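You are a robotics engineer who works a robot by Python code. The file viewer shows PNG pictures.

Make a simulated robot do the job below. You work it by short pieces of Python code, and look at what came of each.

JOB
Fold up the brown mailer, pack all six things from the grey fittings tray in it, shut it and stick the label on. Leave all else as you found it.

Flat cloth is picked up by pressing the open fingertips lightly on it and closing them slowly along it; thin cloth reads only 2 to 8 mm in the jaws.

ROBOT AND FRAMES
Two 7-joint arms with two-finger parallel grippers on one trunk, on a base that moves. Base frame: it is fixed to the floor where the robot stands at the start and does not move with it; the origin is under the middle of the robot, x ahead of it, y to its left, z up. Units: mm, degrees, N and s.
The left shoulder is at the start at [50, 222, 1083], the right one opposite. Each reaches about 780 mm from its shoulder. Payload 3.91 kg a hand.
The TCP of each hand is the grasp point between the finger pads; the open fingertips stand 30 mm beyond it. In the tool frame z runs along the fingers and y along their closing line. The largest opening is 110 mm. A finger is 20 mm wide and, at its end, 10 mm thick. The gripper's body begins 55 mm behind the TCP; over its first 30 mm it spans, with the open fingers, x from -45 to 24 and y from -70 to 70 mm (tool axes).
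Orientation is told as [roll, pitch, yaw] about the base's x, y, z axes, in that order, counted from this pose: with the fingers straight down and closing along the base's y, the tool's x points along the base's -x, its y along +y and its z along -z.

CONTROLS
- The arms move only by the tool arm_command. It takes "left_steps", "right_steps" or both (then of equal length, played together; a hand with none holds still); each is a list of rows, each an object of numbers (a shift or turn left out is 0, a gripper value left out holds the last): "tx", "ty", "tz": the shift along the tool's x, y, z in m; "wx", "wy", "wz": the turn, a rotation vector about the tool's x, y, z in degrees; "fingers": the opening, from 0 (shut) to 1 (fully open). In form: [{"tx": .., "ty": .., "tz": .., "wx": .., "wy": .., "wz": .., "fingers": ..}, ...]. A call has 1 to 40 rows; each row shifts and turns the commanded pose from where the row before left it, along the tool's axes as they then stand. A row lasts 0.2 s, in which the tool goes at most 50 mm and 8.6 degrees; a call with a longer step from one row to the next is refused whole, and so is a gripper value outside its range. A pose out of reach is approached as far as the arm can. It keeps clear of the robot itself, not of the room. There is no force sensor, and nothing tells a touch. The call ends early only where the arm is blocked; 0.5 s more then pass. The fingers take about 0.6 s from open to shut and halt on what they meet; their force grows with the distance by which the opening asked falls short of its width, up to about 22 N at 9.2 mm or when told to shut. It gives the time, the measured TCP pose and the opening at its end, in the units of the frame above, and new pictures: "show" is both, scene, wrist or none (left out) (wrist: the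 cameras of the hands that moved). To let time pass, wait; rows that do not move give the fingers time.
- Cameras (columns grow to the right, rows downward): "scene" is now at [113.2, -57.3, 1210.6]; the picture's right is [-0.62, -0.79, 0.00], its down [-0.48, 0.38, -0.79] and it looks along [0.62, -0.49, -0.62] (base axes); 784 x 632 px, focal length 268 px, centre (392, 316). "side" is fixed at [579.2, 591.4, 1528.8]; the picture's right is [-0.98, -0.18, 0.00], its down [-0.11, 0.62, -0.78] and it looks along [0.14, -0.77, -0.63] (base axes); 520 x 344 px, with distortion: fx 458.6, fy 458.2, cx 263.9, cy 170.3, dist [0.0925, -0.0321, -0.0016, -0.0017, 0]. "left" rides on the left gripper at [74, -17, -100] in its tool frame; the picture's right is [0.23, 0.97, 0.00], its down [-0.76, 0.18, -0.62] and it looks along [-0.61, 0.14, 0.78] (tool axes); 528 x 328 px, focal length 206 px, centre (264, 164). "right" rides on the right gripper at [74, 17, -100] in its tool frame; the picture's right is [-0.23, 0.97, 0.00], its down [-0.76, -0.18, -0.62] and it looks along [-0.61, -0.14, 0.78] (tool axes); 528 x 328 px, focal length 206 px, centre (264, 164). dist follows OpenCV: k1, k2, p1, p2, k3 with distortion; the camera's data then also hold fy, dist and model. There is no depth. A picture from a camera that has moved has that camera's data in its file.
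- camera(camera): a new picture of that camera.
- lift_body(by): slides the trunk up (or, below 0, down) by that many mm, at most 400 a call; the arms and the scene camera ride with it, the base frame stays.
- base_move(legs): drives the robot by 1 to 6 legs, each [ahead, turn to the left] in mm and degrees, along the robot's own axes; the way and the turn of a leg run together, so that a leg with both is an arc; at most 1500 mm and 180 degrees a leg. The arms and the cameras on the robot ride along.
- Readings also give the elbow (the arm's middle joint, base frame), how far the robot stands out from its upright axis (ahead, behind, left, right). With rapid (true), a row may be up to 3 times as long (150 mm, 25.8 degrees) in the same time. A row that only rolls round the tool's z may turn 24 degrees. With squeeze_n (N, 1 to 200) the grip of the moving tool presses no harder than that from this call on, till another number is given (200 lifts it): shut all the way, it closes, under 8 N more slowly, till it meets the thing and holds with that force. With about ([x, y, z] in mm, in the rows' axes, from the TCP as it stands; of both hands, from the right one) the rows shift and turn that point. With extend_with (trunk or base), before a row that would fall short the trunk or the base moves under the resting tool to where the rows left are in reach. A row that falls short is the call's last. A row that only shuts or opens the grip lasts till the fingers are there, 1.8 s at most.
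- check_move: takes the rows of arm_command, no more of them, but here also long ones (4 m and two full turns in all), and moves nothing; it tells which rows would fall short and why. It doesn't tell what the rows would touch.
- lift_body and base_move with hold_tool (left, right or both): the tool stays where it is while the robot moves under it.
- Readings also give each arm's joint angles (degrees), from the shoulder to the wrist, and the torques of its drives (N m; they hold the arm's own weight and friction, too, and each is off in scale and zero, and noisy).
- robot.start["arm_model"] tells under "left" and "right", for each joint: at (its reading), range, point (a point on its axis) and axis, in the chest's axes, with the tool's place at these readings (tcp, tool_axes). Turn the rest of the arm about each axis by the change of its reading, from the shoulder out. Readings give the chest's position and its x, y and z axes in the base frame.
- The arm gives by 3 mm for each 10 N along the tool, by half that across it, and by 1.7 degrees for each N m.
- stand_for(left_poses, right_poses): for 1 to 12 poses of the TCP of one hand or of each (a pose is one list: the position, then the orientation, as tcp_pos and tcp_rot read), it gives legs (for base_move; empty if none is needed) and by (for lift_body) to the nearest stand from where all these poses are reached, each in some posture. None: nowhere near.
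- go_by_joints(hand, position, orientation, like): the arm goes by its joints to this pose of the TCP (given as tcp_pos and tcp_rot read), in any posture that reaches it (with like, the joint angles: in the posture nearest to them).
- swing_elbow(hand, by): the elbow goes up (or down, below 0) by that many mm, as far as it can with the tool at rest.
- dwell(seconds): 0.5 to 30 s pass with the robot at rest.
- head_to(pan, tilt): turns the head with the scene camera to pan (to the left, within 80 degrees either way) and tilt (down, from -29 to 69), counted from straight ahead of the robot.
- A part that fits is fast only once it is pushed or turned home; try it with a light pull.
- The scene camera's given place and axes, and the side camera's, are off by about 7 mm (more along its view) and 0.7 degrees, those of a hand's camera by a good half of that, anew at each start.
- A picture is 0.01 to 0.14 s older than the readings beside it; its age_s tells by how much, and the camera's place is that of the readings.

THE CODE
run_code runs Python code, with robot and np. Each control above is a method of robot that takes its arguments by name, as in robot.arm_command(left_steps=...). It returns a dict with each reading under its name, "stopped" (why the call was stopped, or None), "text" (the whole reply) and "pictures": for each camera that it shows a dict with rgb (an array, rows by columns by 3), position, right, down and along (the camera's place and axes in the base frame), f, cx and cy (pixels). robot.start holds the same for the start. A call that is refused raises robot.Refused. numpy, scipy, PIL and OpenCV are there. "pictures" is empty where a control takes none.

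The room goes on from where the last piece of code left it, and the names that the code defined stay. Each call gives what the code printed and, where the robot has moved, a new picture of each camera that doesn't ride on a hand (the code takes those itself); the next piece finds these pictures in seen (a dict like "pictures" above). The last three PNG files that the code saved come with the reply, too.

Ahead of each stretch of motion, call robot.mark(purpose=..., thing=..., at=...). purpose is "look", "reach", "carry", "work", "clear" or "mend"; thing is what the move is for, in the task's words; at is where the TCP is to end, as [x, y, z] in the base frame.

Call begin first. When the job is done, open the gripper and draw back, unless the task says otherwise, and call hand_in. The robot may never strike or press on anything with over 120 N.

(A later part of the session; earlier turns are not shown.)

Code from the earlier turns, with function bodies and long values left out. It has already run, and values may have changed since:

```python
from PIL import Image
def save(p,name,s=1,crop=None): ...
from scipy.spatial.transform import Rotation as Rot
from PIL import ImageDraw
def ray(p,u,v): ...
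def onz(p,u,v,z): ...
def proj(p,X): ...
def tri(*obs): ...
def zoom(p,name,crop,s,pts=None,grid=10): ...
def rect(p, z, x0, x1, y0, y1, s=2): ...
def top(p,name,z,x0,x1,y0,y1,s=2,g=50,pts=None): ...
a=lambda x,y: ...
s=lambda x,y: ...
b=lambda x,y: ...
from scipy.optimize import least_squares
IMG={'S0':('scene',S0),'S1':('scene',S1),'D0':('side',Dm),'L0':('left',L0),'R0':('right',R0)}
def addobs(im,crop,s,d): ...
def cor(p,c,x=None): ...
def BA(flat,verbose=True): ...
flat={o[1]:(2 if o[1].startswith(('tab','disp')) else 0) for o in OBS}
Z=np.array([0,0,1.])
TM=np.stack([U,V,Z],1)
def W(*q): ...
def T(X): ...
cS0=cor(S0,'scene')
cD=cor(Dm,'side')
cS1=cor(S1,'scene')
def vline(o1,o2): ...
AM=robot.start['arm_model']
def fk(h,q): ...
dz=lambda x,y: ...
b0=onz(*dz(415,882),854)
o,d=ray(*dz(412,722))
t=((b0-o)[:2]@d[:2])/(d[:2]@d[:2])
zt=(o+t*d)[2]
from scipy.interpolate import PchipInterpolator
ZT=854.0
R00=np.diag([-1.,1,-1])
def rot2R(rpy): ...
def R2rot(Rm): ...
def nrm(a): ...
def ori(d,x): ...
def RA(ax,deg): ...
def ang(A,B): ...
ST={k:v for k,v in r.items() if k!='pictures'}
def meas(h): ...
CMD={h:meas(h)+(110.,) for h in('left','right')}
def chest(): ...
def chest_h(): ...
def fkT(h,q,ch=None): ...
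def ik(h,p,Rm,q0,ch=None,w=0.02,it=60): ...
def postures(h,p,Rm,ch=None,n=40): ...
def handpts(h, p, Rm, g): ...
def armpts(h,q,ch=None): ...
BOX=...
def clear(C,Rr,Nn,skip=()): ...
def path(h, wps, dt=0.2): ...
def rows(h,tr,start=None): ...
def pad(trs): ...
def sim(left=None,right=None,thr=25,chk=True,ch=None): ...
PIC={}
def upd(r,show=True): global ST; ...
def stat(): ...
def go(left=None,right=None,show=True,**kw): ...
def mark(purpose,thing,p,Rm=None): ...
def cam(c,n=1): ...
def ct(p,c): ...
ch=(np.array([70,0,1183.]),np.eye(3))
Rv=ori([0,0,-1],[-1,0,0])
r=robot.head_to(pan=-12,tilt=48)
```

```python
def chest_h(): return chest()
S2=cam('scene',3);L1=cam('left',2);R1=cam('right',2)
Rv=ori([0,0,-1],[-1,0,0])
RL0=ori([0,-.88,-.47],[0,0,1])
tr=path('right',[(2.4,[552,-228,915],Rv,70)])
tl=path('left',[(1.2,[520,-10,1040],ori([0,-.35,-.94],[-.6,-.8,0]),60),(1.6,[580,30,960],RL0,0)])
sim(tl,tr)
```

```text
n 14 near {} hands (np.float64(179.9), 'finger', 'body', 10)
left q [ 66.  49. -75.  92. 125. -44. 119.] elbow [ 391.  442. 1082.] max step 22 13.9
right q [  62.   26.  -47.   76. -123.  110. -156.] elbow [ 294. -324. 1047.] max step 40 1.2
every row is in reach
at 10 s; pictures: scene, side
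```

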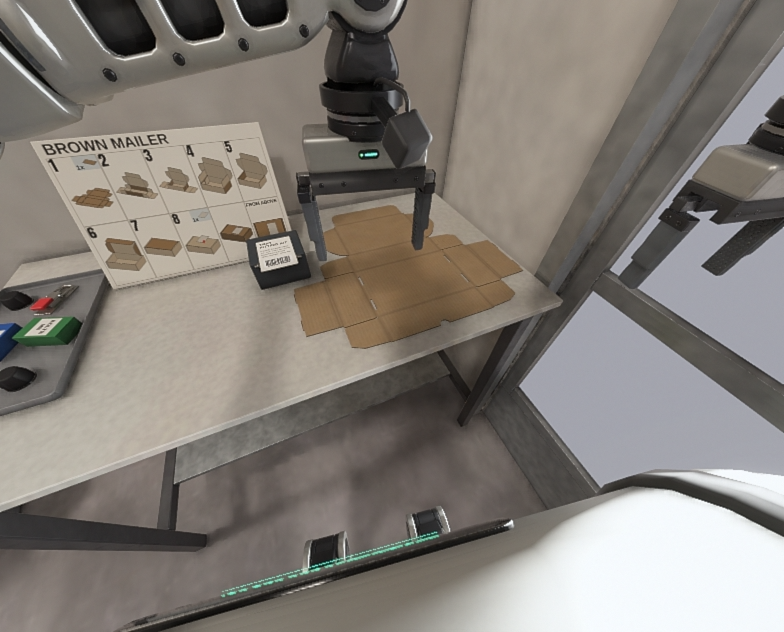

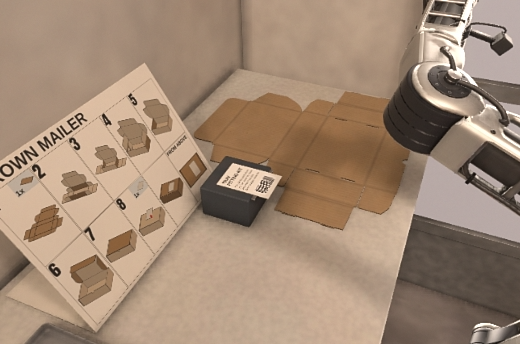

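```python
_path=path
def okrows(h,tr):
    rw=rows(h,tr);return max(max(1000*np.linalg.norm([a['tx'],a['ty'],a['tz']])/48,np.linalg.norm([a['wx'],a['wy'],a['wz']])/8.3) for a in rw)
def path(h,wps):
    k=1
    for i in range(12):
        tr=_path(h,[(w[0]*k,)+tuple(w[1:]) for w in wps]);m=okrows(h,tr)
        if m<=1:break
        k*=min(m,1.5)*1.01
    if k>1:print(h,'slowed',round(k,2))
    return tr
tl=path('left',[(3.4,[575,30,965],RL0,0)])
tr=path('right',[(3.0,[552,-228,915],Rv,70)])
sim(tl,tr,chk=False)
mark('reach','brown mailer',tr)
go(tl,tr)
L2=cam('left',2);R2=cam('right',2)
save(L2,'a.png',2.5);save(R2,'b.png',2.5);save(L1,'c.png',2.5)
```

```text
left slowed 1.18
n 21 near {} hands (np.float64(149.3), 'finger', 'body', 10)
left q [ 67.  49. -76.  94. 125. -43. 120.] elbow [ 390.  445. 1087.] max step 15 7.9
right q [  63.   26.  -48.   76. -123.  110. -156.] elbow [ 294. -325. 1048.] max step 32 1.0
left tip [575.5  31.1 966.6] off [0.5 1.1 1.6] rot [-0.2  0.1  0. ] g 0.2 q [ 66.  49. -74.  94. 124. -44. 120.] elb [ 389.  446. 1082.] tq [13.36, 2.39, 5.53, 1.92, 0.6, 0.32, 0.01]
right tip [ 553.  -228.   915.4] off [1.  0.  0.4] rot [ 0.1 -0.2 -0.3] g 70.4 q [  75.   32.  -71.   76. -105.   97. -150.] elb [ 292. -355. 1103.] tq [13.58, 0.43, 4.78, 1.41, 0.05, -0.01, 0.0]
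t 14.4 chest [  66.   63. 1163.]
at 14 s; pictures: scene, side, a.png, b.png, c.png
```

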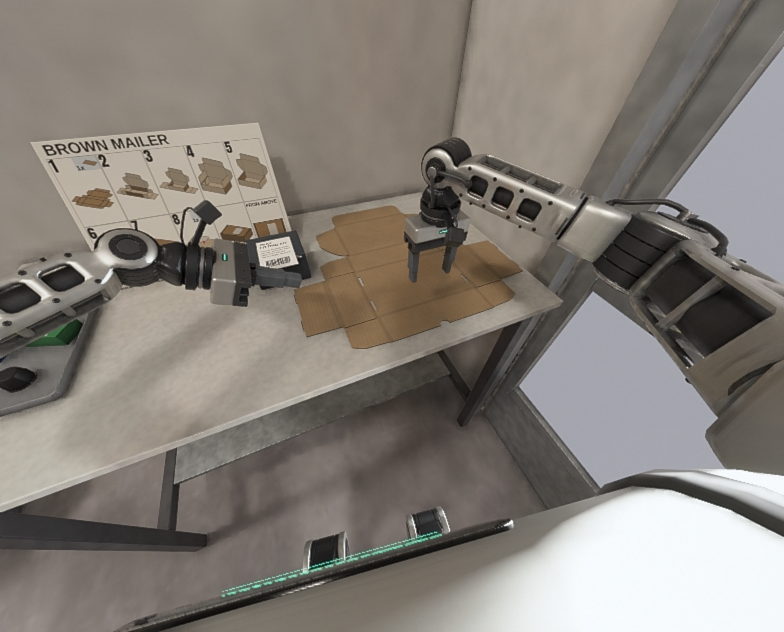

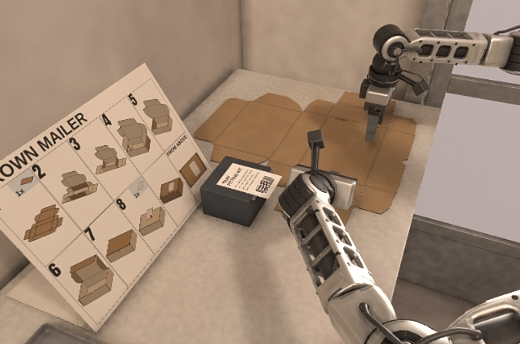

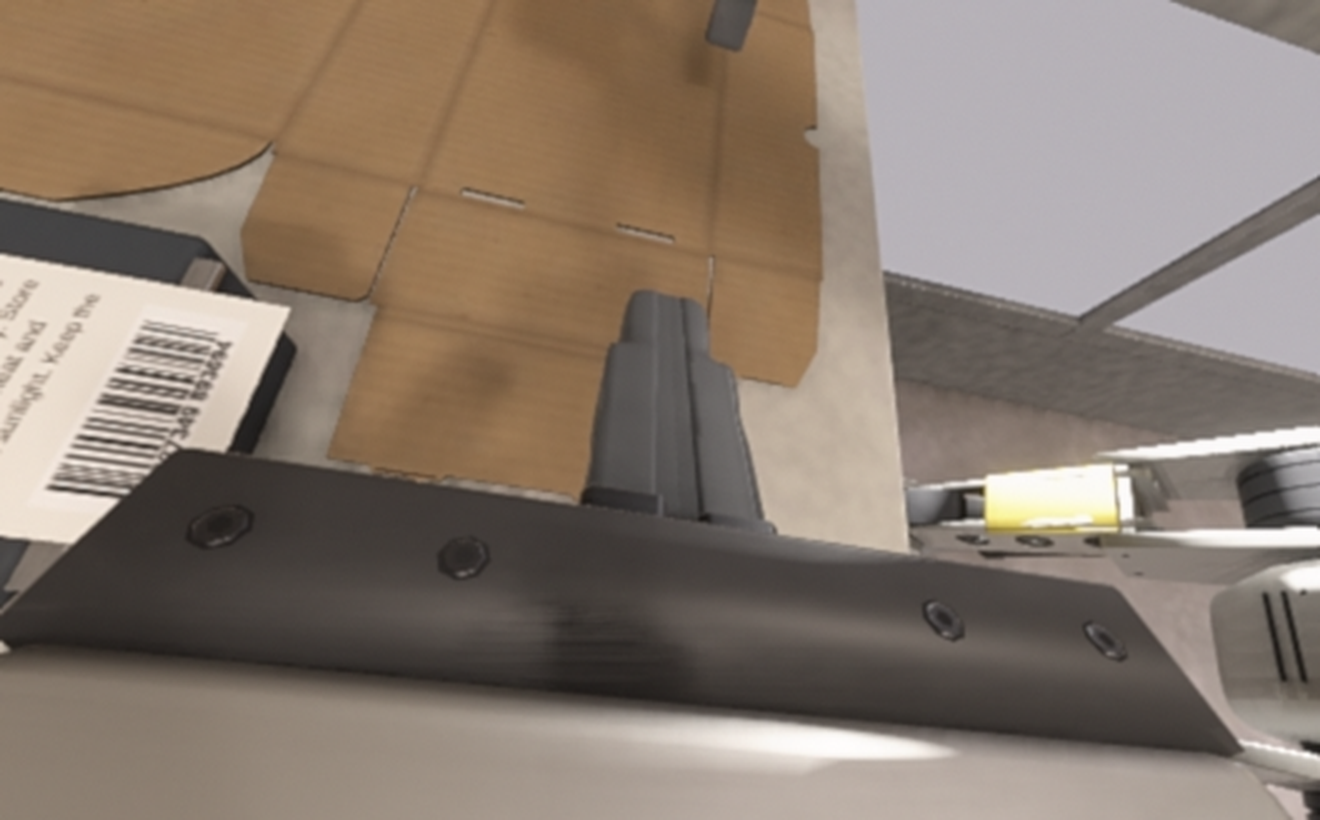

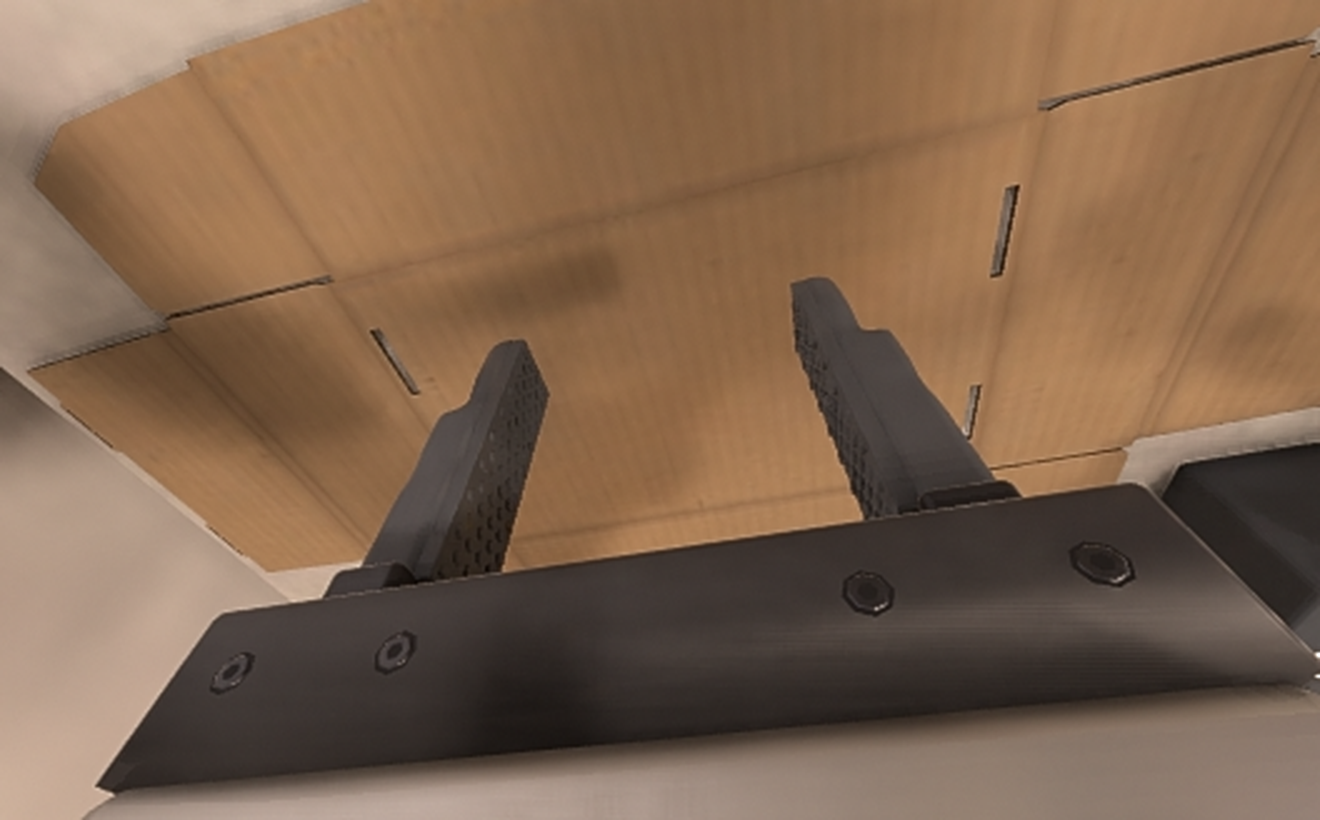

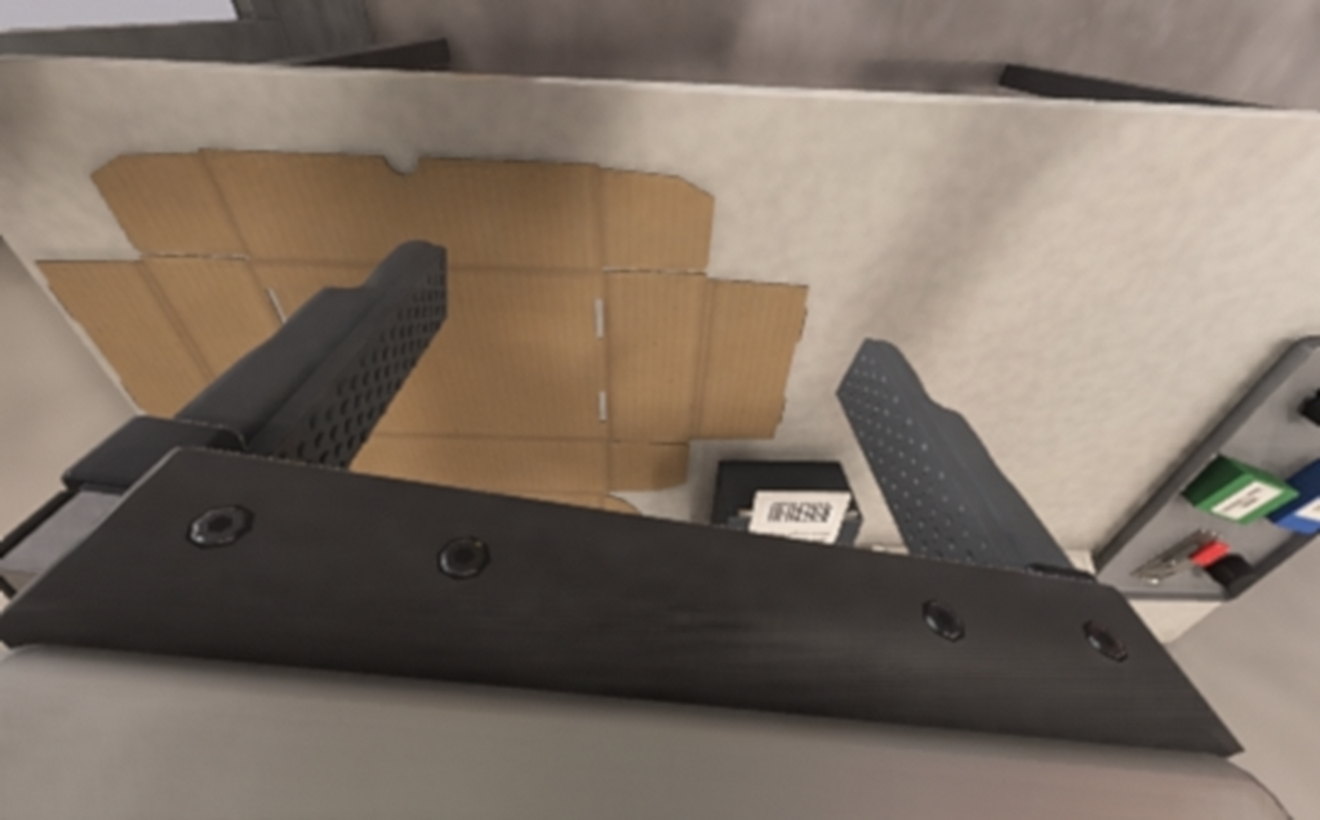

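```python
IMG.update(L1=('left',L1),L2=('left',L2),R2=('right',R2),S2=('scene',S2))
addobs('R2',(0,0),2.5,dict(earR1=(35,184),earR2=(60,127),nearR=(28,371),farR=(267,571),slotRn=(395,362),slotLn=(1005,231),slotLf=(972,412),cutLn=(1042,105),cutRn=(329,280)))
addobs('L2',(0,0),2.5,dict(farL=(328,457),slotLf=(493,198),slotLn=(646,234),cutLf=(415,187),cutLn=(712,258),earL1=(796,387),earL2=(816,352),notchL=(819,149),notchR=(817,128)))
addobs('L1',(0,0),2.5,dict(earR1=(92,176),earR2=(118,156),nearR=(37,262),notchR=(385,157),notchL=(420,159),earL2=(679,177),earL1=(714,198),nearL=(808,286),farL=(773,438),slotLn=(599,318),slotLf=(603,407),cutLn=(604,269),cutRn=(247,257),dispR=(719,462)))
P,z=BA(flat)
for n in P:print(n,T(P[n]).round(1))
zoom(S2,'a.png',(240,190,570,360),4.6,pts=None)
def topT(p,c,name,z,u0,u1,v0,v1,s=2,g=20,pts=None): top(ct(p,c),name,z,u0,u1,v0,v1,s,g,pts)
topT(R2,'right','b.png',z,440,720,-530,0,2.8)
topT(L2,'left','c.png',z,440,900,-260,70,2.8)
```

```text
S0 earL2 [-1.2  0.2]
L0 earL2 [1.5 1.5]
z 853.8522040358087 1.75935454011761 {'scene': array([  2.85,  -0.01, -17.76,  -0.5 ,   0.39,  -0.53]), 'side': array([ 1.24, -0.16, -8.08,  0.1 ,  0.  ,  0.08]), 'left': array([ 1.58,  0.91,  6.04, -0.08,  0.52, -0.06]), 'right': array([ 0.72, -2.11,  4.36,  0.13,  0.31, -0.07])}
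cutLf [697.5 -99.2 853.9]
cutLn [ 531.3 -100.   853.9]
cutRf [ 698.1 -350.4  853.8]
cutRn [ 531.7 -352.5  853.9]
dispR [722.8   5.  851.8]
dustR1 [ 898.4 -406.   853.8]
dustR2 [ 838.4 -405.3  854.1]
earL1 [478.4 -24.7 853.8]
earL2 [465.7 -50.6 853.6]
earR1 [ 478.9 -427.7  853.8]
earR2 [ 466.8 -403.8  853.7]
farL [689.2  52.1 853.9]
farR [ 689.2 -504.   853.9]
nearL [539.1  51.9 853.7]
nearR [ 539.5 -503.8  853.9]
notchL [ 461.1 -214.9  853.7]
notchR [ 460.8 -237.7  853.6]
slotLf [ 657.3 -104.1  854. ]
slotLn [ 570.9 -104.5  854.1]
slotRf [ 658.3 -348.   853.9]
slotRn [ 571.3 -347.9  854. ]
tabc [1049.8 -514.   851.9]
tabl [415.8 674.9 851.8]
tabn [ 417.9 -516.5  851.8]
at 14 s; pictures: a.png, b.png, c.png
```

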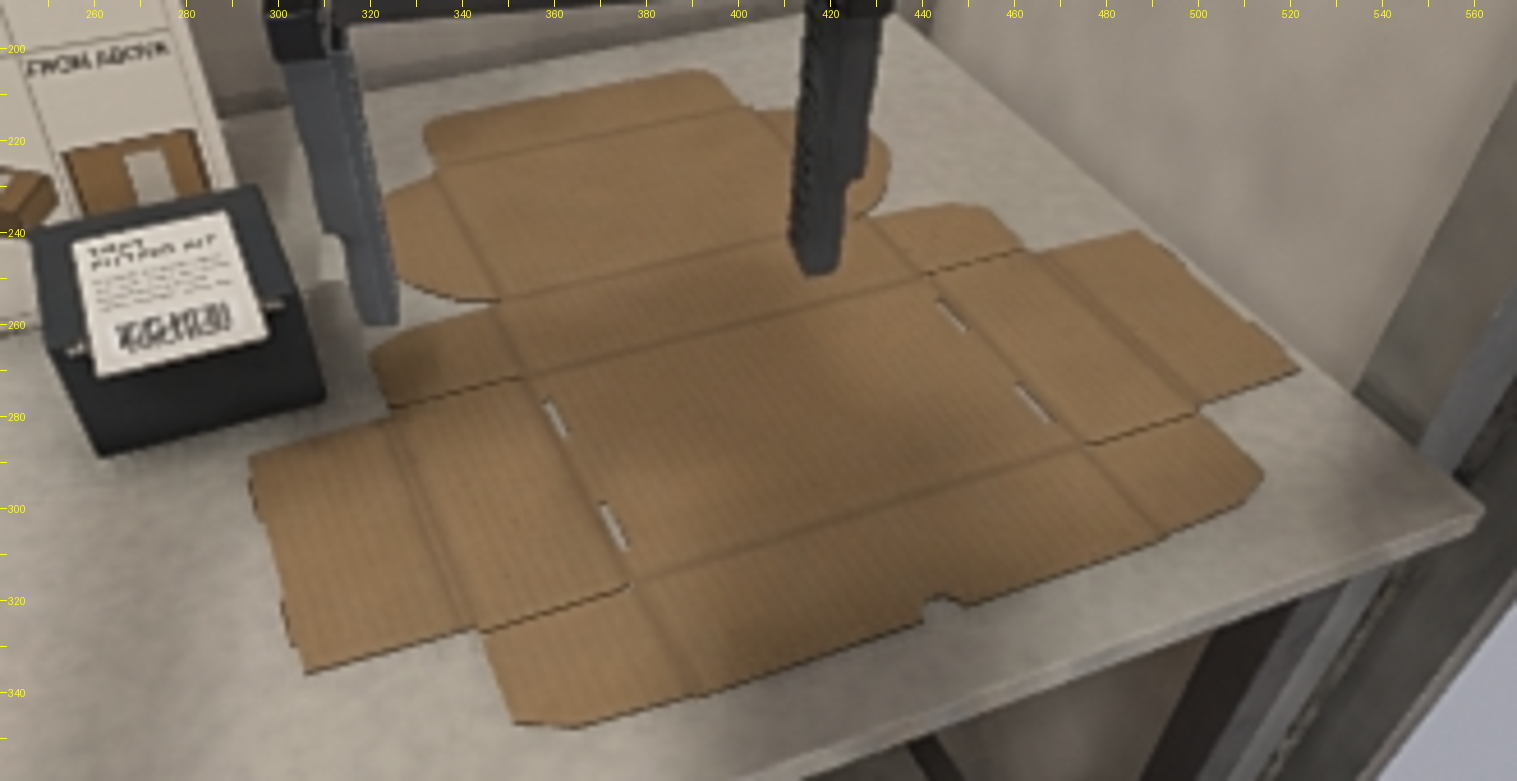

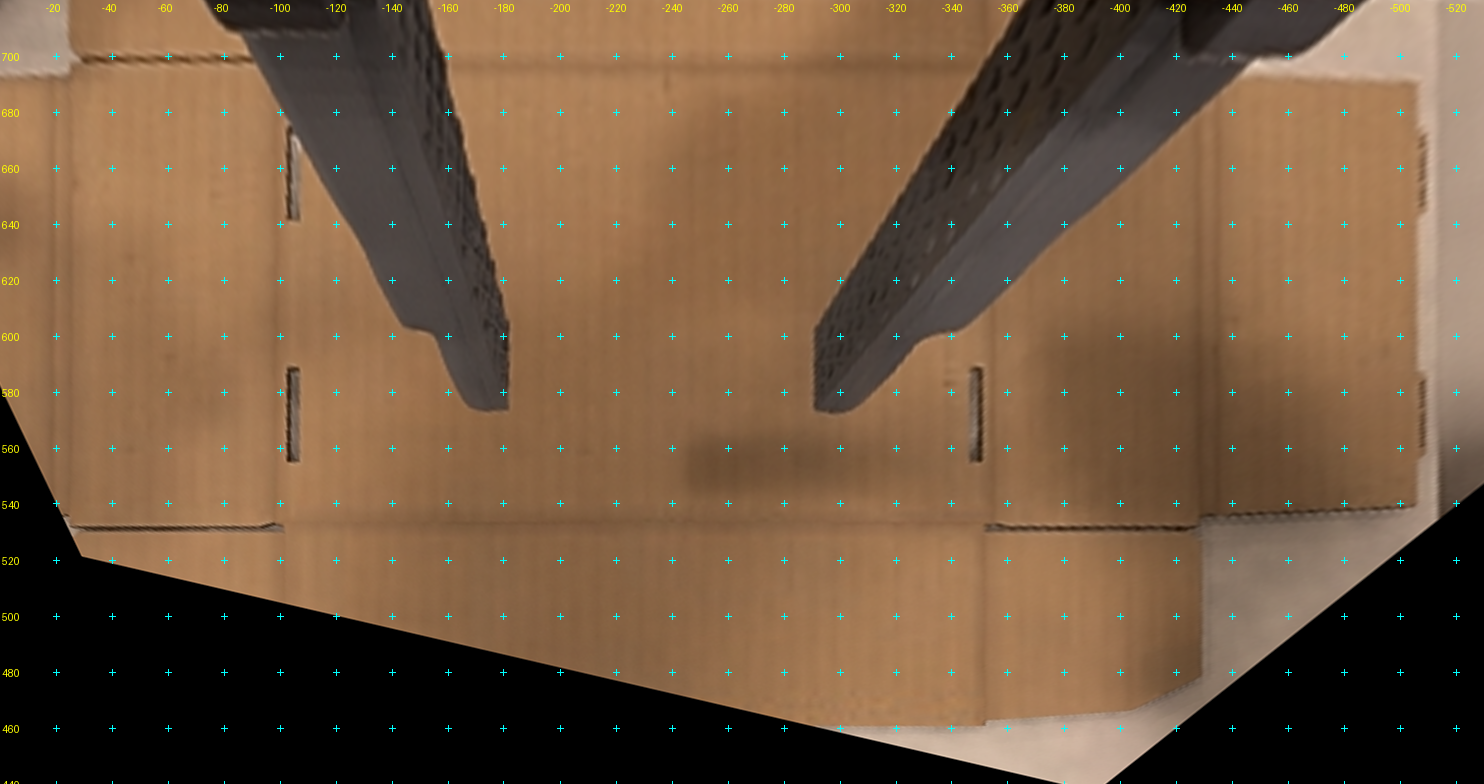

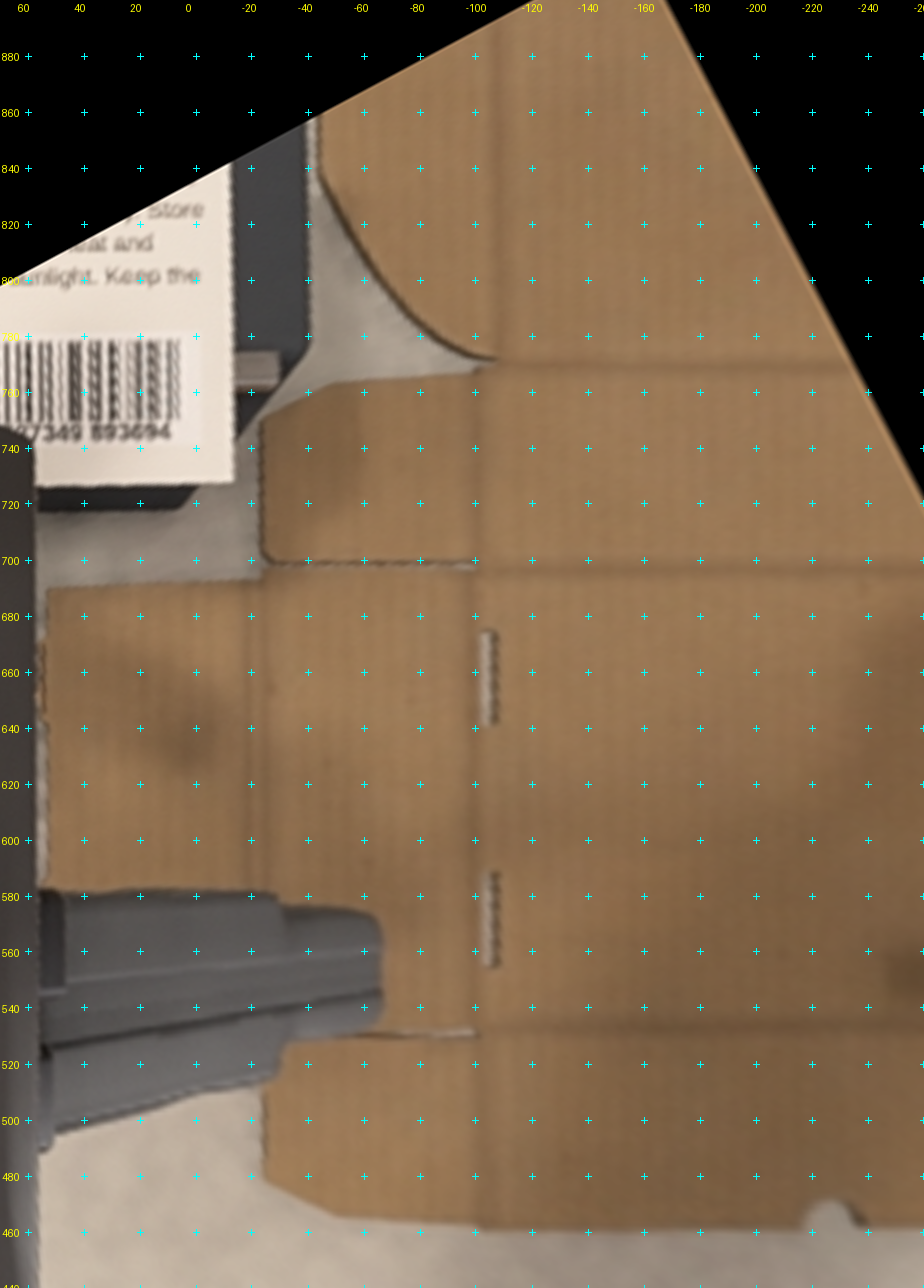

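```python
for nm,p,c,g in(('R2',R2,'right',70.4),('L1',L1,'left',110.1)):
    pass
tr=path('right',[(1.4,[553,-226.3,851],Rv,70)])
mark('reach','brown mailer',tr)
go(right=tr)
R3=cam('right',2);save(R3,'b.png',2.5)
def toolpts(h,pts):
    p,Rm=meas(h);return np.array([p+Rm@(np.array(a)-[0,0,30]) for a in pts])
zoom(ct(R3,'right'),'a.png',(160,80,380,200),6,pts=toolpts('right',[[x,y*35.2,30] for x in(-10,10) for y in(-1,1)]))
```

```text
left tip [575.2  31.1 966.9] off [0.2 1.1 1.9] rot [-0.2 -0.   0.2] g 0.2 q [ 66.  49. -74.  94. 124. -43. 120.] elb [ 390.  445. 1084.] tq [12.87, 1.49, 6.05, 1.76, 0.6, 0.41, 0.03]
right tip [ 552.6 -226.3  852.6] off [-0.4 -0.   1.6] rot [ 0.1 -0.3 -0.2] g 70.3 q [  70.   31.  -74.   73. -108.   90. -151.] elb [ 290. -346. 1079.] tq [12.43, 0.51, 3.95, 1.62, 0.15, -0.24, -0.06]
t 16.1 chest [  65.   63. 1163.]
at 16 s; pictures: scene, side, b.png, a.png
```

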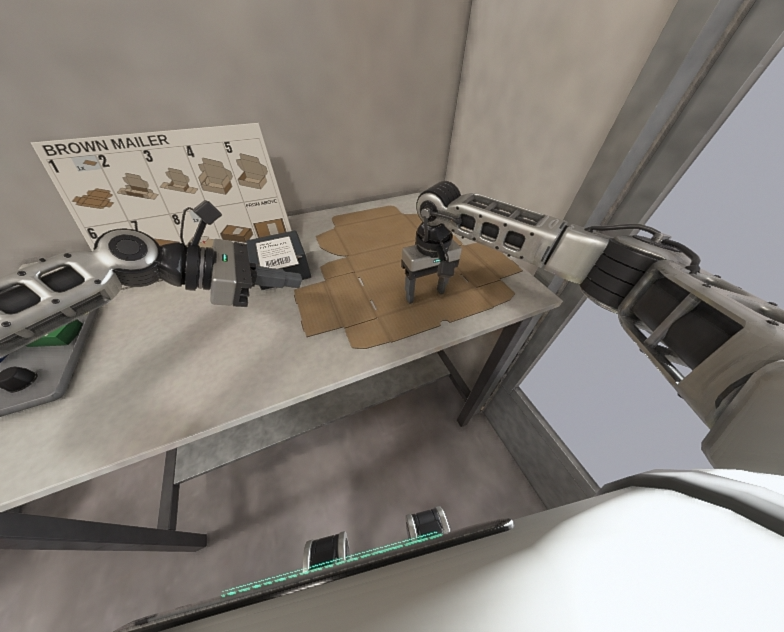

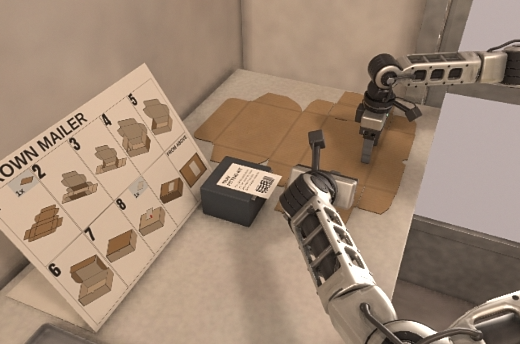

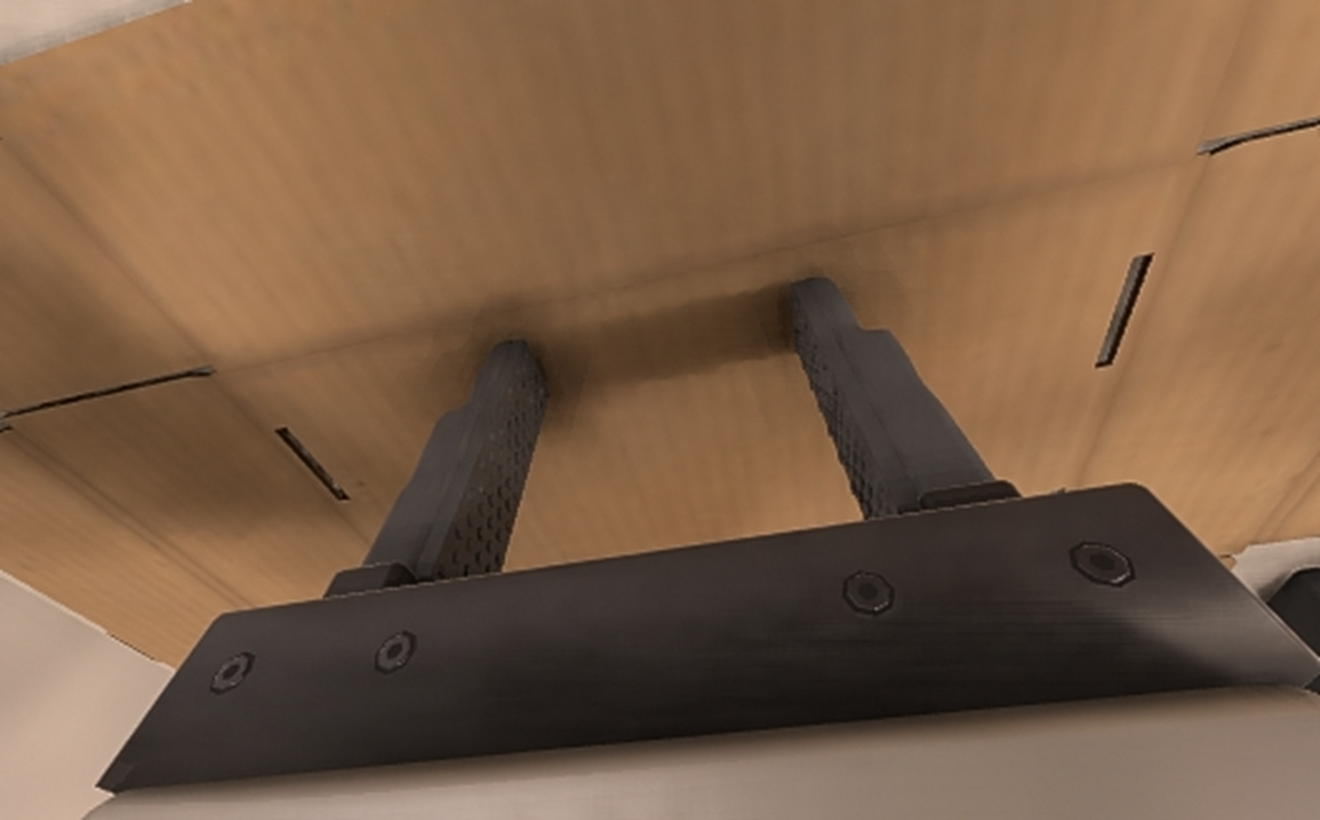

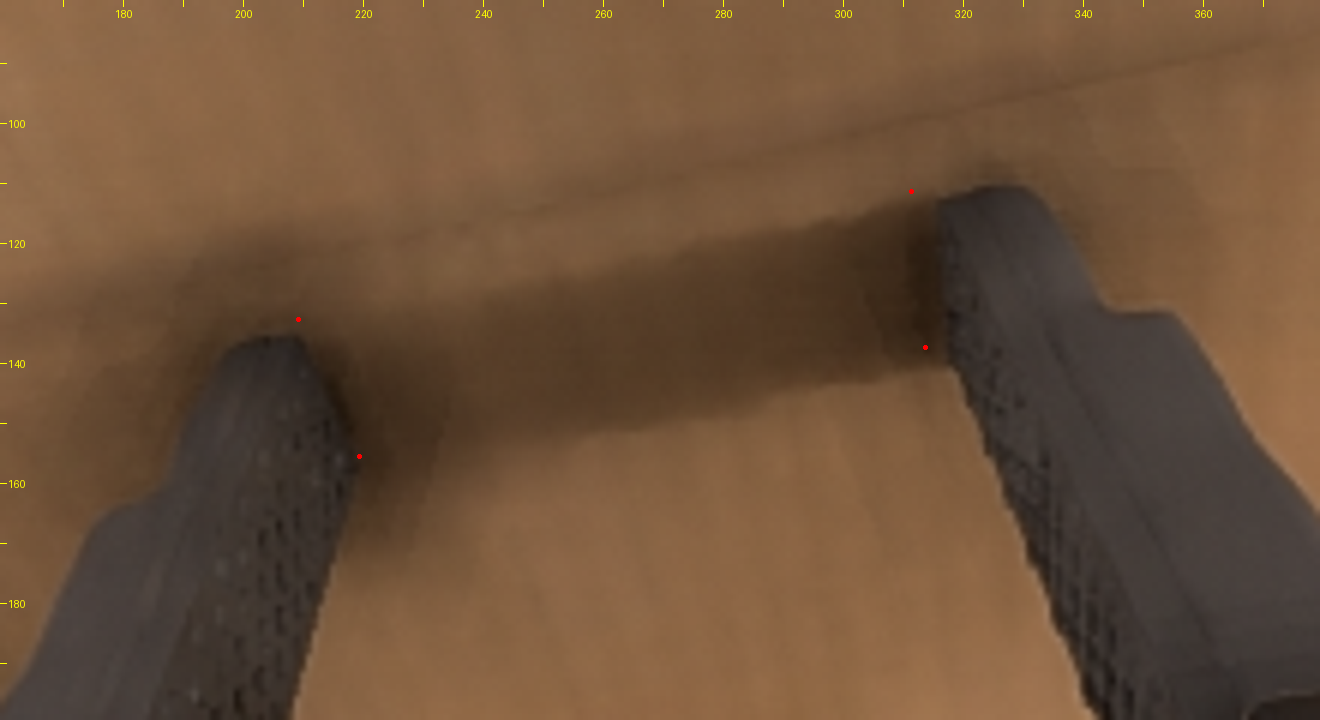

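```python
IMG.update(R3=('right',R3))
addobs('R3',(0,0),2.5,dict(slotRn=(312,463),slotLn=(1124,310),cutLn=(1201,150),cutRn=(212,371)))
addobs('S2',(240,190),4.6,dict(nearL=(305,672),farL=(248,458),earL1=(514,720),earL2=(573,727),notchL=(923,619),notchR=(966,604),earR1=(1266,475),earR2=(1241,504),nearR=(1300,367),farR=(1138,231),slotLn=(614,527),slotLf=(557,418),slotRn=(1035,402),slotRf=(951,315),cutLn=(629,584),cutRn=(1084,445),cutLf=(523,376),cutRf=(925,274),tabn=(1481,508),dispR=(326,401)))
P,z=BA(flat)
for n in ('slotLn','slotRn','slotLf','nearL','nearR','tabn','tabl','dispR'):print(n,T(P[n]).round(1))
def in_tool(h,u,v,zt=30):
    o,d=ray(ct(PICS[h],h),u,v);p,Rm=meas(h);o=Rm.T@(o-p)+[0,0,30];d=Rm.T@d;return o+d*(zt-o[2])/d[2]
PICS={'right':R3,'left':L2}
for q in[(298,337),(358,455),(937,201),(948,360)]:print(in_tool('right',160+q[0]/6-.5,80+q[1]/6-.5))
```

```text
S0 earL2 [-1.4  0.2]
L0 earL2 [1.8 1.6]
S2 earL2 [ 1.4 -0.2]
z 853.1752321484355 1.6523095608167562 {'scene': array([  3.26,   0.36, -17.12,  -0.54,   0.4 ,  -0.54]), 'side': array([ 1.18,  0.02, -6.44,  0.1 ,  0.01,  0.1 ]), 'left': array([ 1.07,  0.97,  7.09, -0.03,  0.52, -0.05]), 'right': array([ 0.18, -2.58,  5.71,  0.11,  0.34, -0.06])}
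slotLn [ 571.  -104.7  853.5]
slotRn [ 571.3 -348.2  853.4]
slotLf [ 657.7 -104.6  853.3]
nearL [539.5  51.4 853.1]
nearR [ 539.9 -503.6  853.2]
tabn [ 418.5 -516.   851.1]
tabl [416.3 674.1 851.2]
dispR [722.3   4.6 851.1]
[  8.12 -36.14  30.  ]
[ -9.34 -35.35  30.  ]
[ 8.5  37.05 30.  ]
[-11.88  36.9   30.  ]
at 16 s; pictures: none, as the robot has not moved
```

```python
ZT=851.0;BOX['table']=([417,-516,ZT-25],[1050,674,ZT]);BOX['disp']=([720,4,ZT],[827,124,926]);BOX['label']=([686,24,922],[803,101,927])
tr=path('right',[(0.4,[553,-226.3,849],Rv),(2.0,[425,-226.3,849],Rv)])
sim(right=tr,chk=False)
mark('work','brown mailer',tr)
go(right=tr)
save(cam('right'),'b.png',2)
```

```text
n 12 near {('right', 'table', 'finger'): (np.float64(-2.0), 1)} hands (np.float64(183.5), 'finger', 'body', 2)
right q [  62.   51.  -74.  109. -108.   90. -135.] elbow [ 207. -415. 1074.] max step 18 0.0
left tip [575.1  31.3 966.7] off [0.1 1.3 1.7] rot [-0.2 -0.   0.1] g 0.2 q [ 66.  49. -74.  94. 124. -43. 120.] elb [ 390.  445. 1084.] tq [13.57, 1.72, 6.01, 1.68, 0.57, 0.43, 0.07]
right tip [ 427.1 -226.8  853. ] off [ 2.1 -0.5  4. ] rot [ 0.1 -0.7 -0.3] g 70.3 q [  63.   52.  -74.  110. -108.   90. -135.] elb [ 208. -414. 1078.] tq [5.94, 1.99, 1.55, 1.62, 0.61, 0.71, -0.01]
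t 18.9 chest [  65.   63. 1163.]
at 19 s; pictures: scene, side, b.png
```

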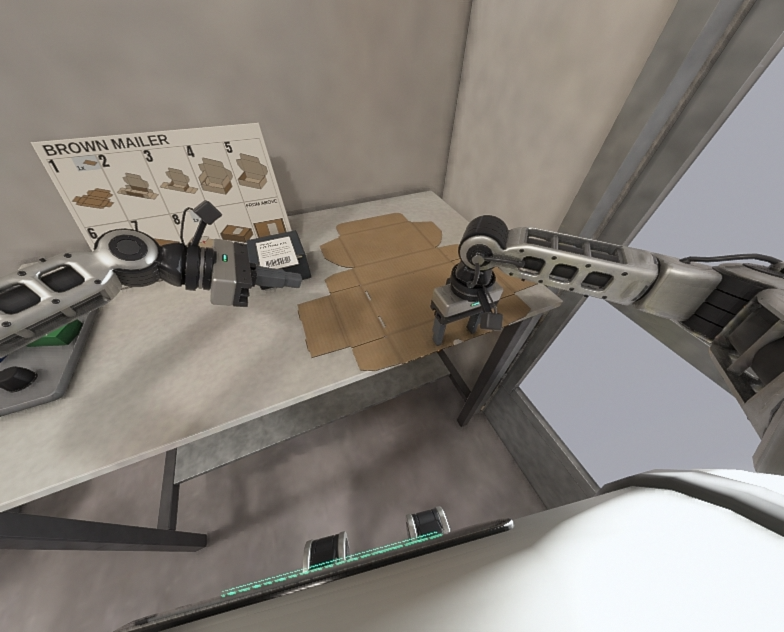

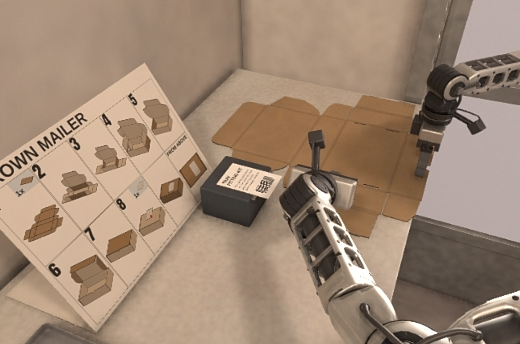

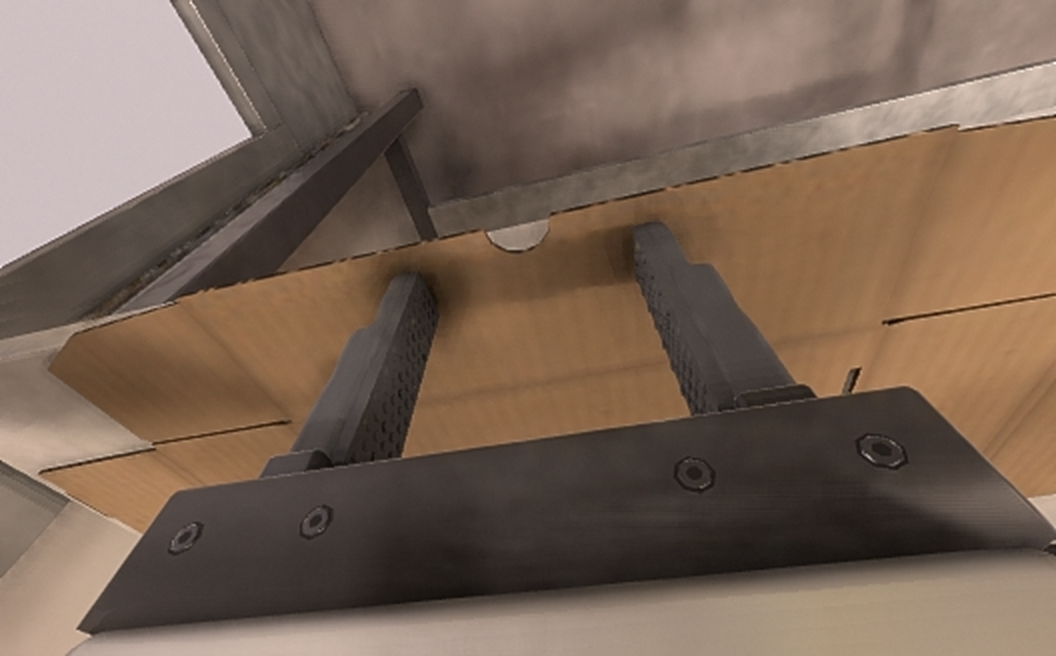

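```python
# blank model: x = depth (away from the robot), y = left; each panel: parent, hinge point, hinge axis (positive = fold up/in), outline
def mir(pts,s): return [(x,y*s) for x,y in pts]
PAN={'base':(None,None,None,[(-82,-128),(82,-128),(82,128),(-82,128)]),
 'front':('base',(-82,0),(0,1,0),[(-82,-125),(-82,125),(-153.5,125),(-153.5,11),(-143,0),(-153.5,-11),(-153.5,-125)]),
 'back':('base',(82,0),(0,-1,0),[(82,-125),(82,125),(155.5,125),(155.5,-125)]),
 'lid':('back',(155.5,0),(0,-1,0),[(155.5,-119),(155.5,119),(314,119),(314,-119)]),
 'tuck':('lid',(314,0),(0,-1,0),[(314,-117),(314,117),(362,114),(373,110),(378,100),(378,-100),(373,-110),(362,-114)])}
for s_,n in((1,'L'),(-1,'R')):
    PAN['ef'+n]=('front',(0,125*s_),(s_,0,0),mir([(-84,125),(-84,202),(-136,202),(-149,176),(-151.5,125)],s_))
    PAN['eb'+n]=('back',(0,125*s_),(s_,0,0),mir([(84,125),(84,202),(136,202),(149,176),(152,125)],s_))
    PAN['out'+n]=('base',(0,128*s_),(s_,0,0),mir([(-82,128),(82,128),(82,202),(-82,202)],s_))
    PAN['top'+n]=('out'+n,(0,202*s_),(s_,0,0),mir([(-78,202),(78,202),(78,208),(-78,208)],s_))
    PAN['in'+n]=('top'+n,(0,208*s_),(s_,0,0),mir([(-78,208),(78,208),(75,278),(58,278),(57,281),(29,281),(28,278),(-28,278),(-29,281),(-57,281),(-58,278),(-75,278)],s_))
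    PAN['d'+n]=('lid',(0,119*s_),(s_,0,0),mir([(157,119),(161,134),(172,148),(196,167),(224,180),(284,180),(312,119)],s_))
B=dict(u=562.,v=-226.3,yaw=0.,z=852.5,pitch=0.,roll=0.,**{k:0. for k in PAN if k!='base'})
def frames(B):
    F={'base':(RA(Z,B['yaw'])@RA([0,-1,0],B['pitch'])@RA([1,0,0],B['roll']),np.array([B['u'],B['v'],B['z']]))}
    for k,(par,hp,ax,_) in PAN.items():
        if par is None:continue
        Rp,tp=F[par];Ri=RA(ax,B[k]);h=np.array([*hp,0.]);F[k]=(Rp@Ri,tp+Rp@(h-Ri@h))
    return F
def bp(k,x,y,n=0,b=None):
    Rm,t=frames(b or B)[k];return t+Rm@np.array([x,y,n],float)
def overlay(p,c,name,crop=None,s=2,b=None,extra=None,only=None):
    q=ct(p,c);crop=crop or (0,0,p['rgb'].shape[1],p['rgb'].shape[0])
    im=Image.fromarray(p['rgb']).crop(crop);im=im.resize((int(im.width*s),int(im.height*s)),Image.BICUBIC);d=ImageDraw.Draw(im);F=frames(b or B)
    def dots(X,col,r=0.6):
        X=X[(X-q['position'])@q['along']>15]
        if len(X):
          for u,v in proj(q,X):
            x=(u+.5-crop[0])*s;y=(v+.5-crop[1])*s
            if abs(x)<5000 and abs(y)<5000:d.ellipse([x-r,y-r,x+r,y+r],fill=col)
    for k,(par,_,_,o) in PAN.items():
        if only is not None and k not in only:continue
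        o=np.c_[np.array(o,float),np.zeros(len(o))];X=np.concatenate([np.linspace(a,b_,max(2,int(np.linalg.norm(a-b_)/7))) for a,b_ in zip(o,np.roll(o,-1,0))])
        dots(X@F[k][0].T+F[k][1],(0,255,255))
    if extra is not None:dots(np.array(extra,float),(255,0,0),2)
    im.save(name)
def fitB(obs,free,b=None,prior=None):
    # obs: (camera dict in table frame, u, v, panel, x, y)
    b=dict(b or B)
    def f(x):
        bb={**b,**dict(zip(free,x))};F=frames(bb)
        r=[proj(q,F[k][0]@[X,Y,0]+F[k][1])[0]-(u,v) for q,u,v,k,X,Y in obs]
        return np.r_[np.ravel(r),[(bb[k]-b[k])*(prior or {}).get(k,.003) for k in free]]
    o=least_squares(f,[b[k] for k in free],loss='soft_l1');b.update(dict(zip(free,map(float,o.x))))
    print({k:round(b[k],1) for k in free},'res',np.abs(o.fun[:2*len(obs)]).reshape(-1,2).max(1).round(1));return b
def ob(p,c,s,crop,*L_):
    q=ct(p,c);return [(q,crop[0]+x/s-.5,crop[1]+y/s-.5,k,X,Y) for x,y,k,X,Y in L_]
R4=cam('right')
B=fitB(ob(R4,'right',2,(0,0),(49,369,'efR',-136,-202),(39,472,'inR',-75,-278),(289,423,'base',-83,-125),(884,323,'base',-83,125),(486,232,'front',-153.5,-11),(551,216,'front',-153.5,11)),['u','v','yaw'])
overlay(cam('scene',2),'scene','a.png',(260,190,590,400),4.5)
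overlay(cam('side',2),'side','b.png',(190,70,460,260),5)
```

```text
{'u': 562.1, 'v': -225.5, 'yaw': -0.4} res [1.6 0.8 2.2 3.  1.  0.2]
at 19 s; pictures: a.png, b.png
```

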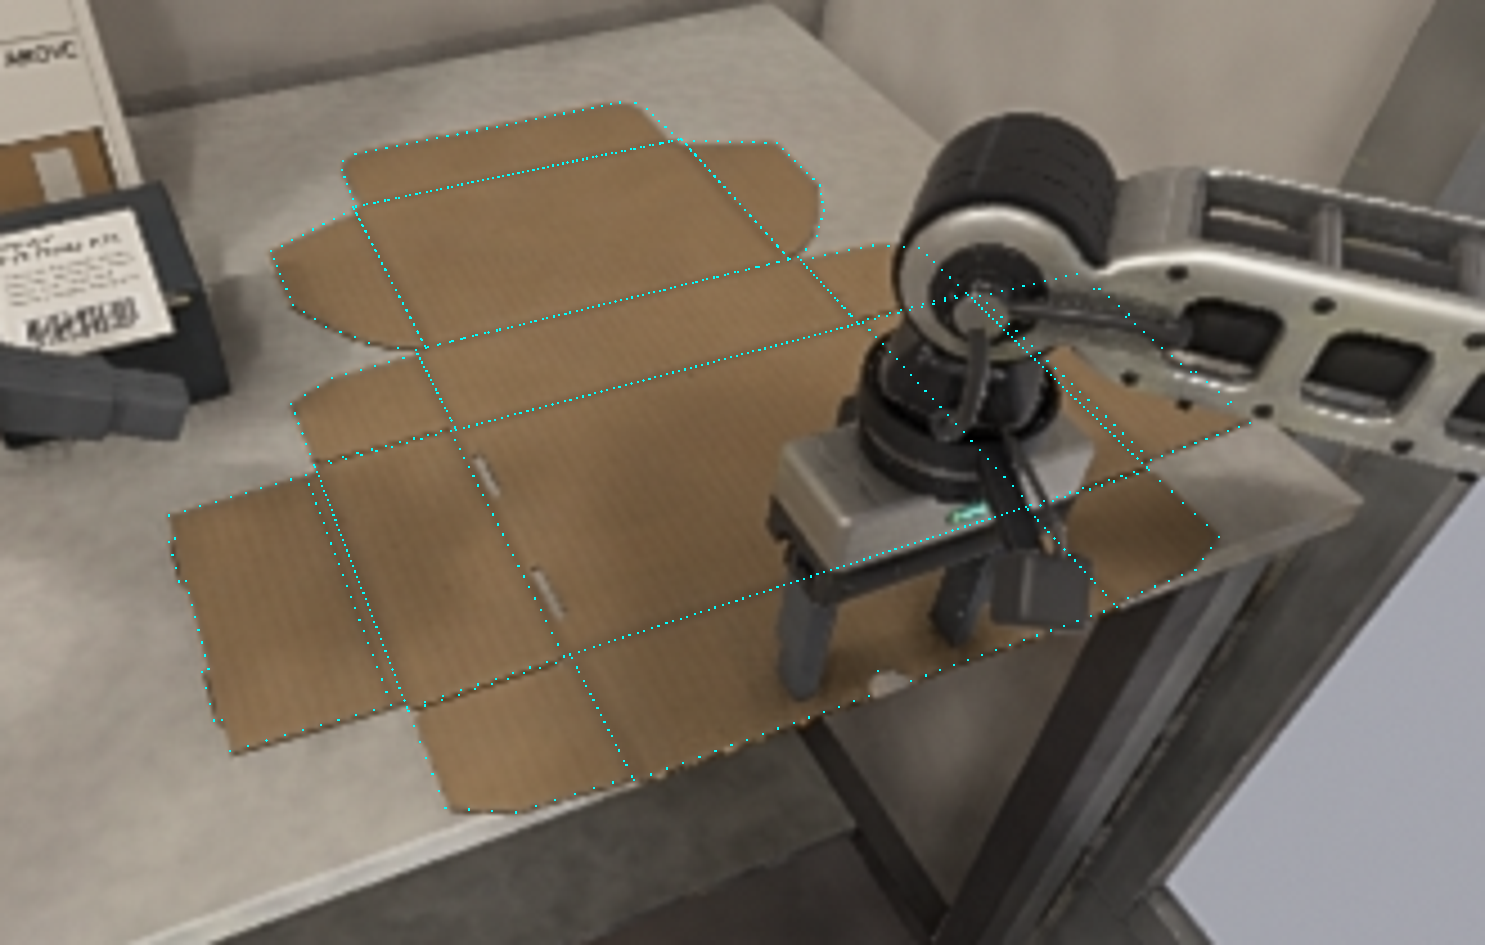

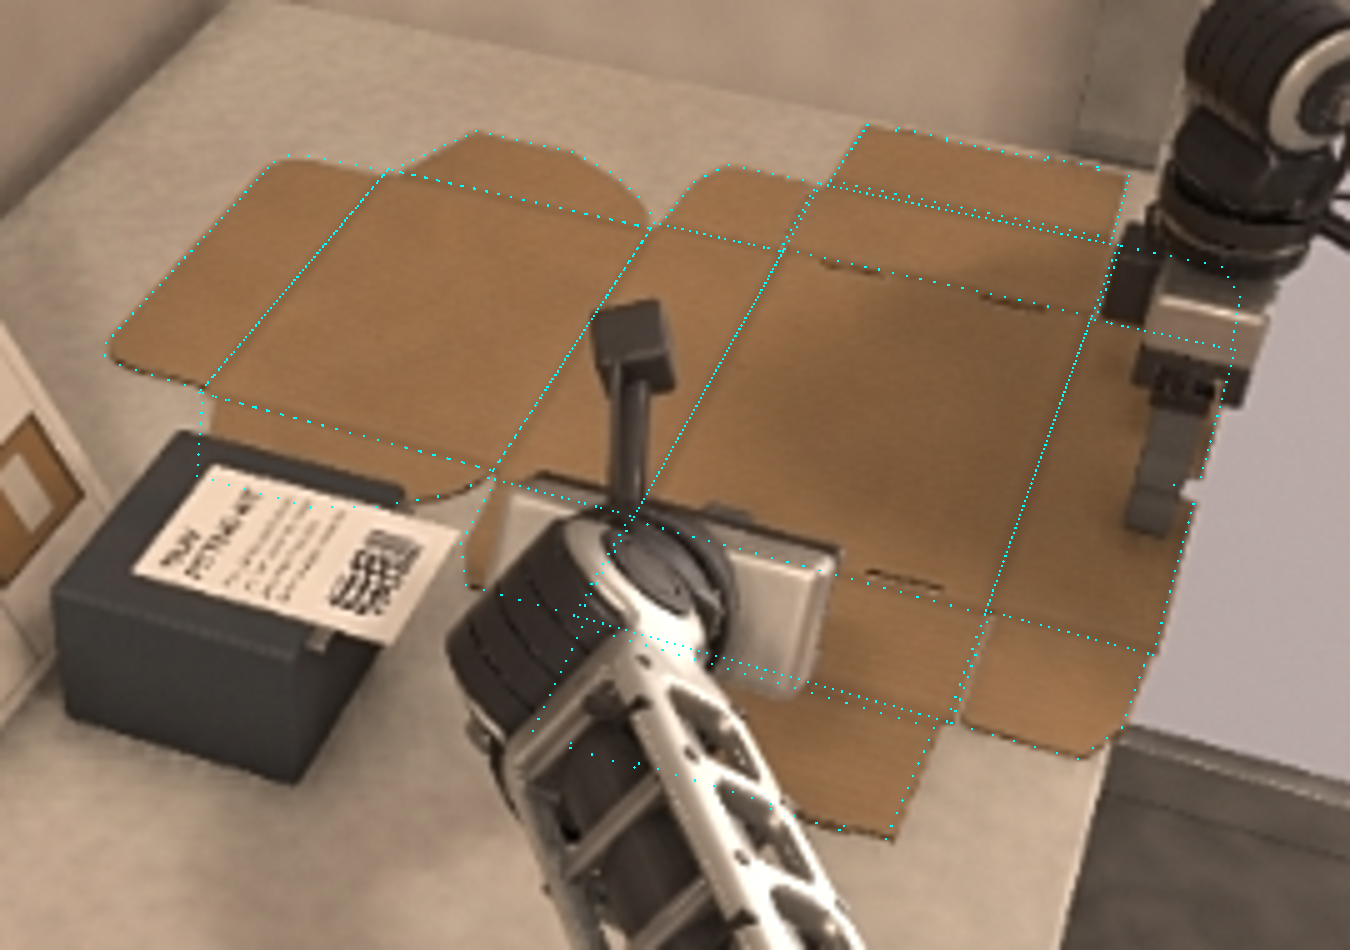

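```python
tr=path('right',[(0.4,[428,-226,862],Rv),(0.8,[500,-226,864],Rv),(0.6,[508,-226,851],Rv)])
mark('mend','brown mailer',tr)
go(right=tr)
tr=path('right',[(1.2,[473,-226,851],Rv)])
mark('work','brown mailer',tr)
go(right=tr)
R4=cam('right');overlay(R4,'right','b.png',None,2,b={**B,'u':B['u']-35})
```

```text
left tip [574.5  30.9 966.3] off [-0.5  0.9  1.3] rot [-0.2 -0.   0.1] g 0.2 q [ 66.  49. -74.  94. 124. -43. 120.] elb [ 390.  445. 1084.] tq [12.81, 1.24, 5.82, 2.06, 0.57, 0.4, 0.0]
right tip [ 508.6 -227.4  853.2] off [ 0.6 -1.4  2.2] rot [ 0.1 -0.  -0. ] g 70.3 q [  68.   39.  -74.   88. -107.   91. -145.] elb [ 261. -378. 1078.] tq [10.75, 0.69, 4.17, 0.62, -0.24, -0.49, -0.08]
t 21.2 chest [  65.   63. 1163.]
left tip [574.9  30.9 966. ] off [-0.1  0.9  1. ] rot [-0.2 -0.   0.1] g 0.2 q [ 66.  49. -74.  94. 124. -43. 120.] elb [ 390.  445. 1084.] tq [12.99, 1.78, 5.95, 1.76, 0.57, 0.4, 0.04]
right tip [ 474.  -226.   853.5] off [ 1.  -0.   2.5] rot [-0.  -0.1 -0.2] g 70.3 q [  66.   44.  -74.   97. -107.   91. -140.] elb [ 238. -395. 1076.] tq [9.52, 1.72, 3.87, 1.96, 0.31, 0.2, 0.02]
t 22.8 chest [  66.   63. 1163.]
at 23 s; pictures: scene, side, b.png
```

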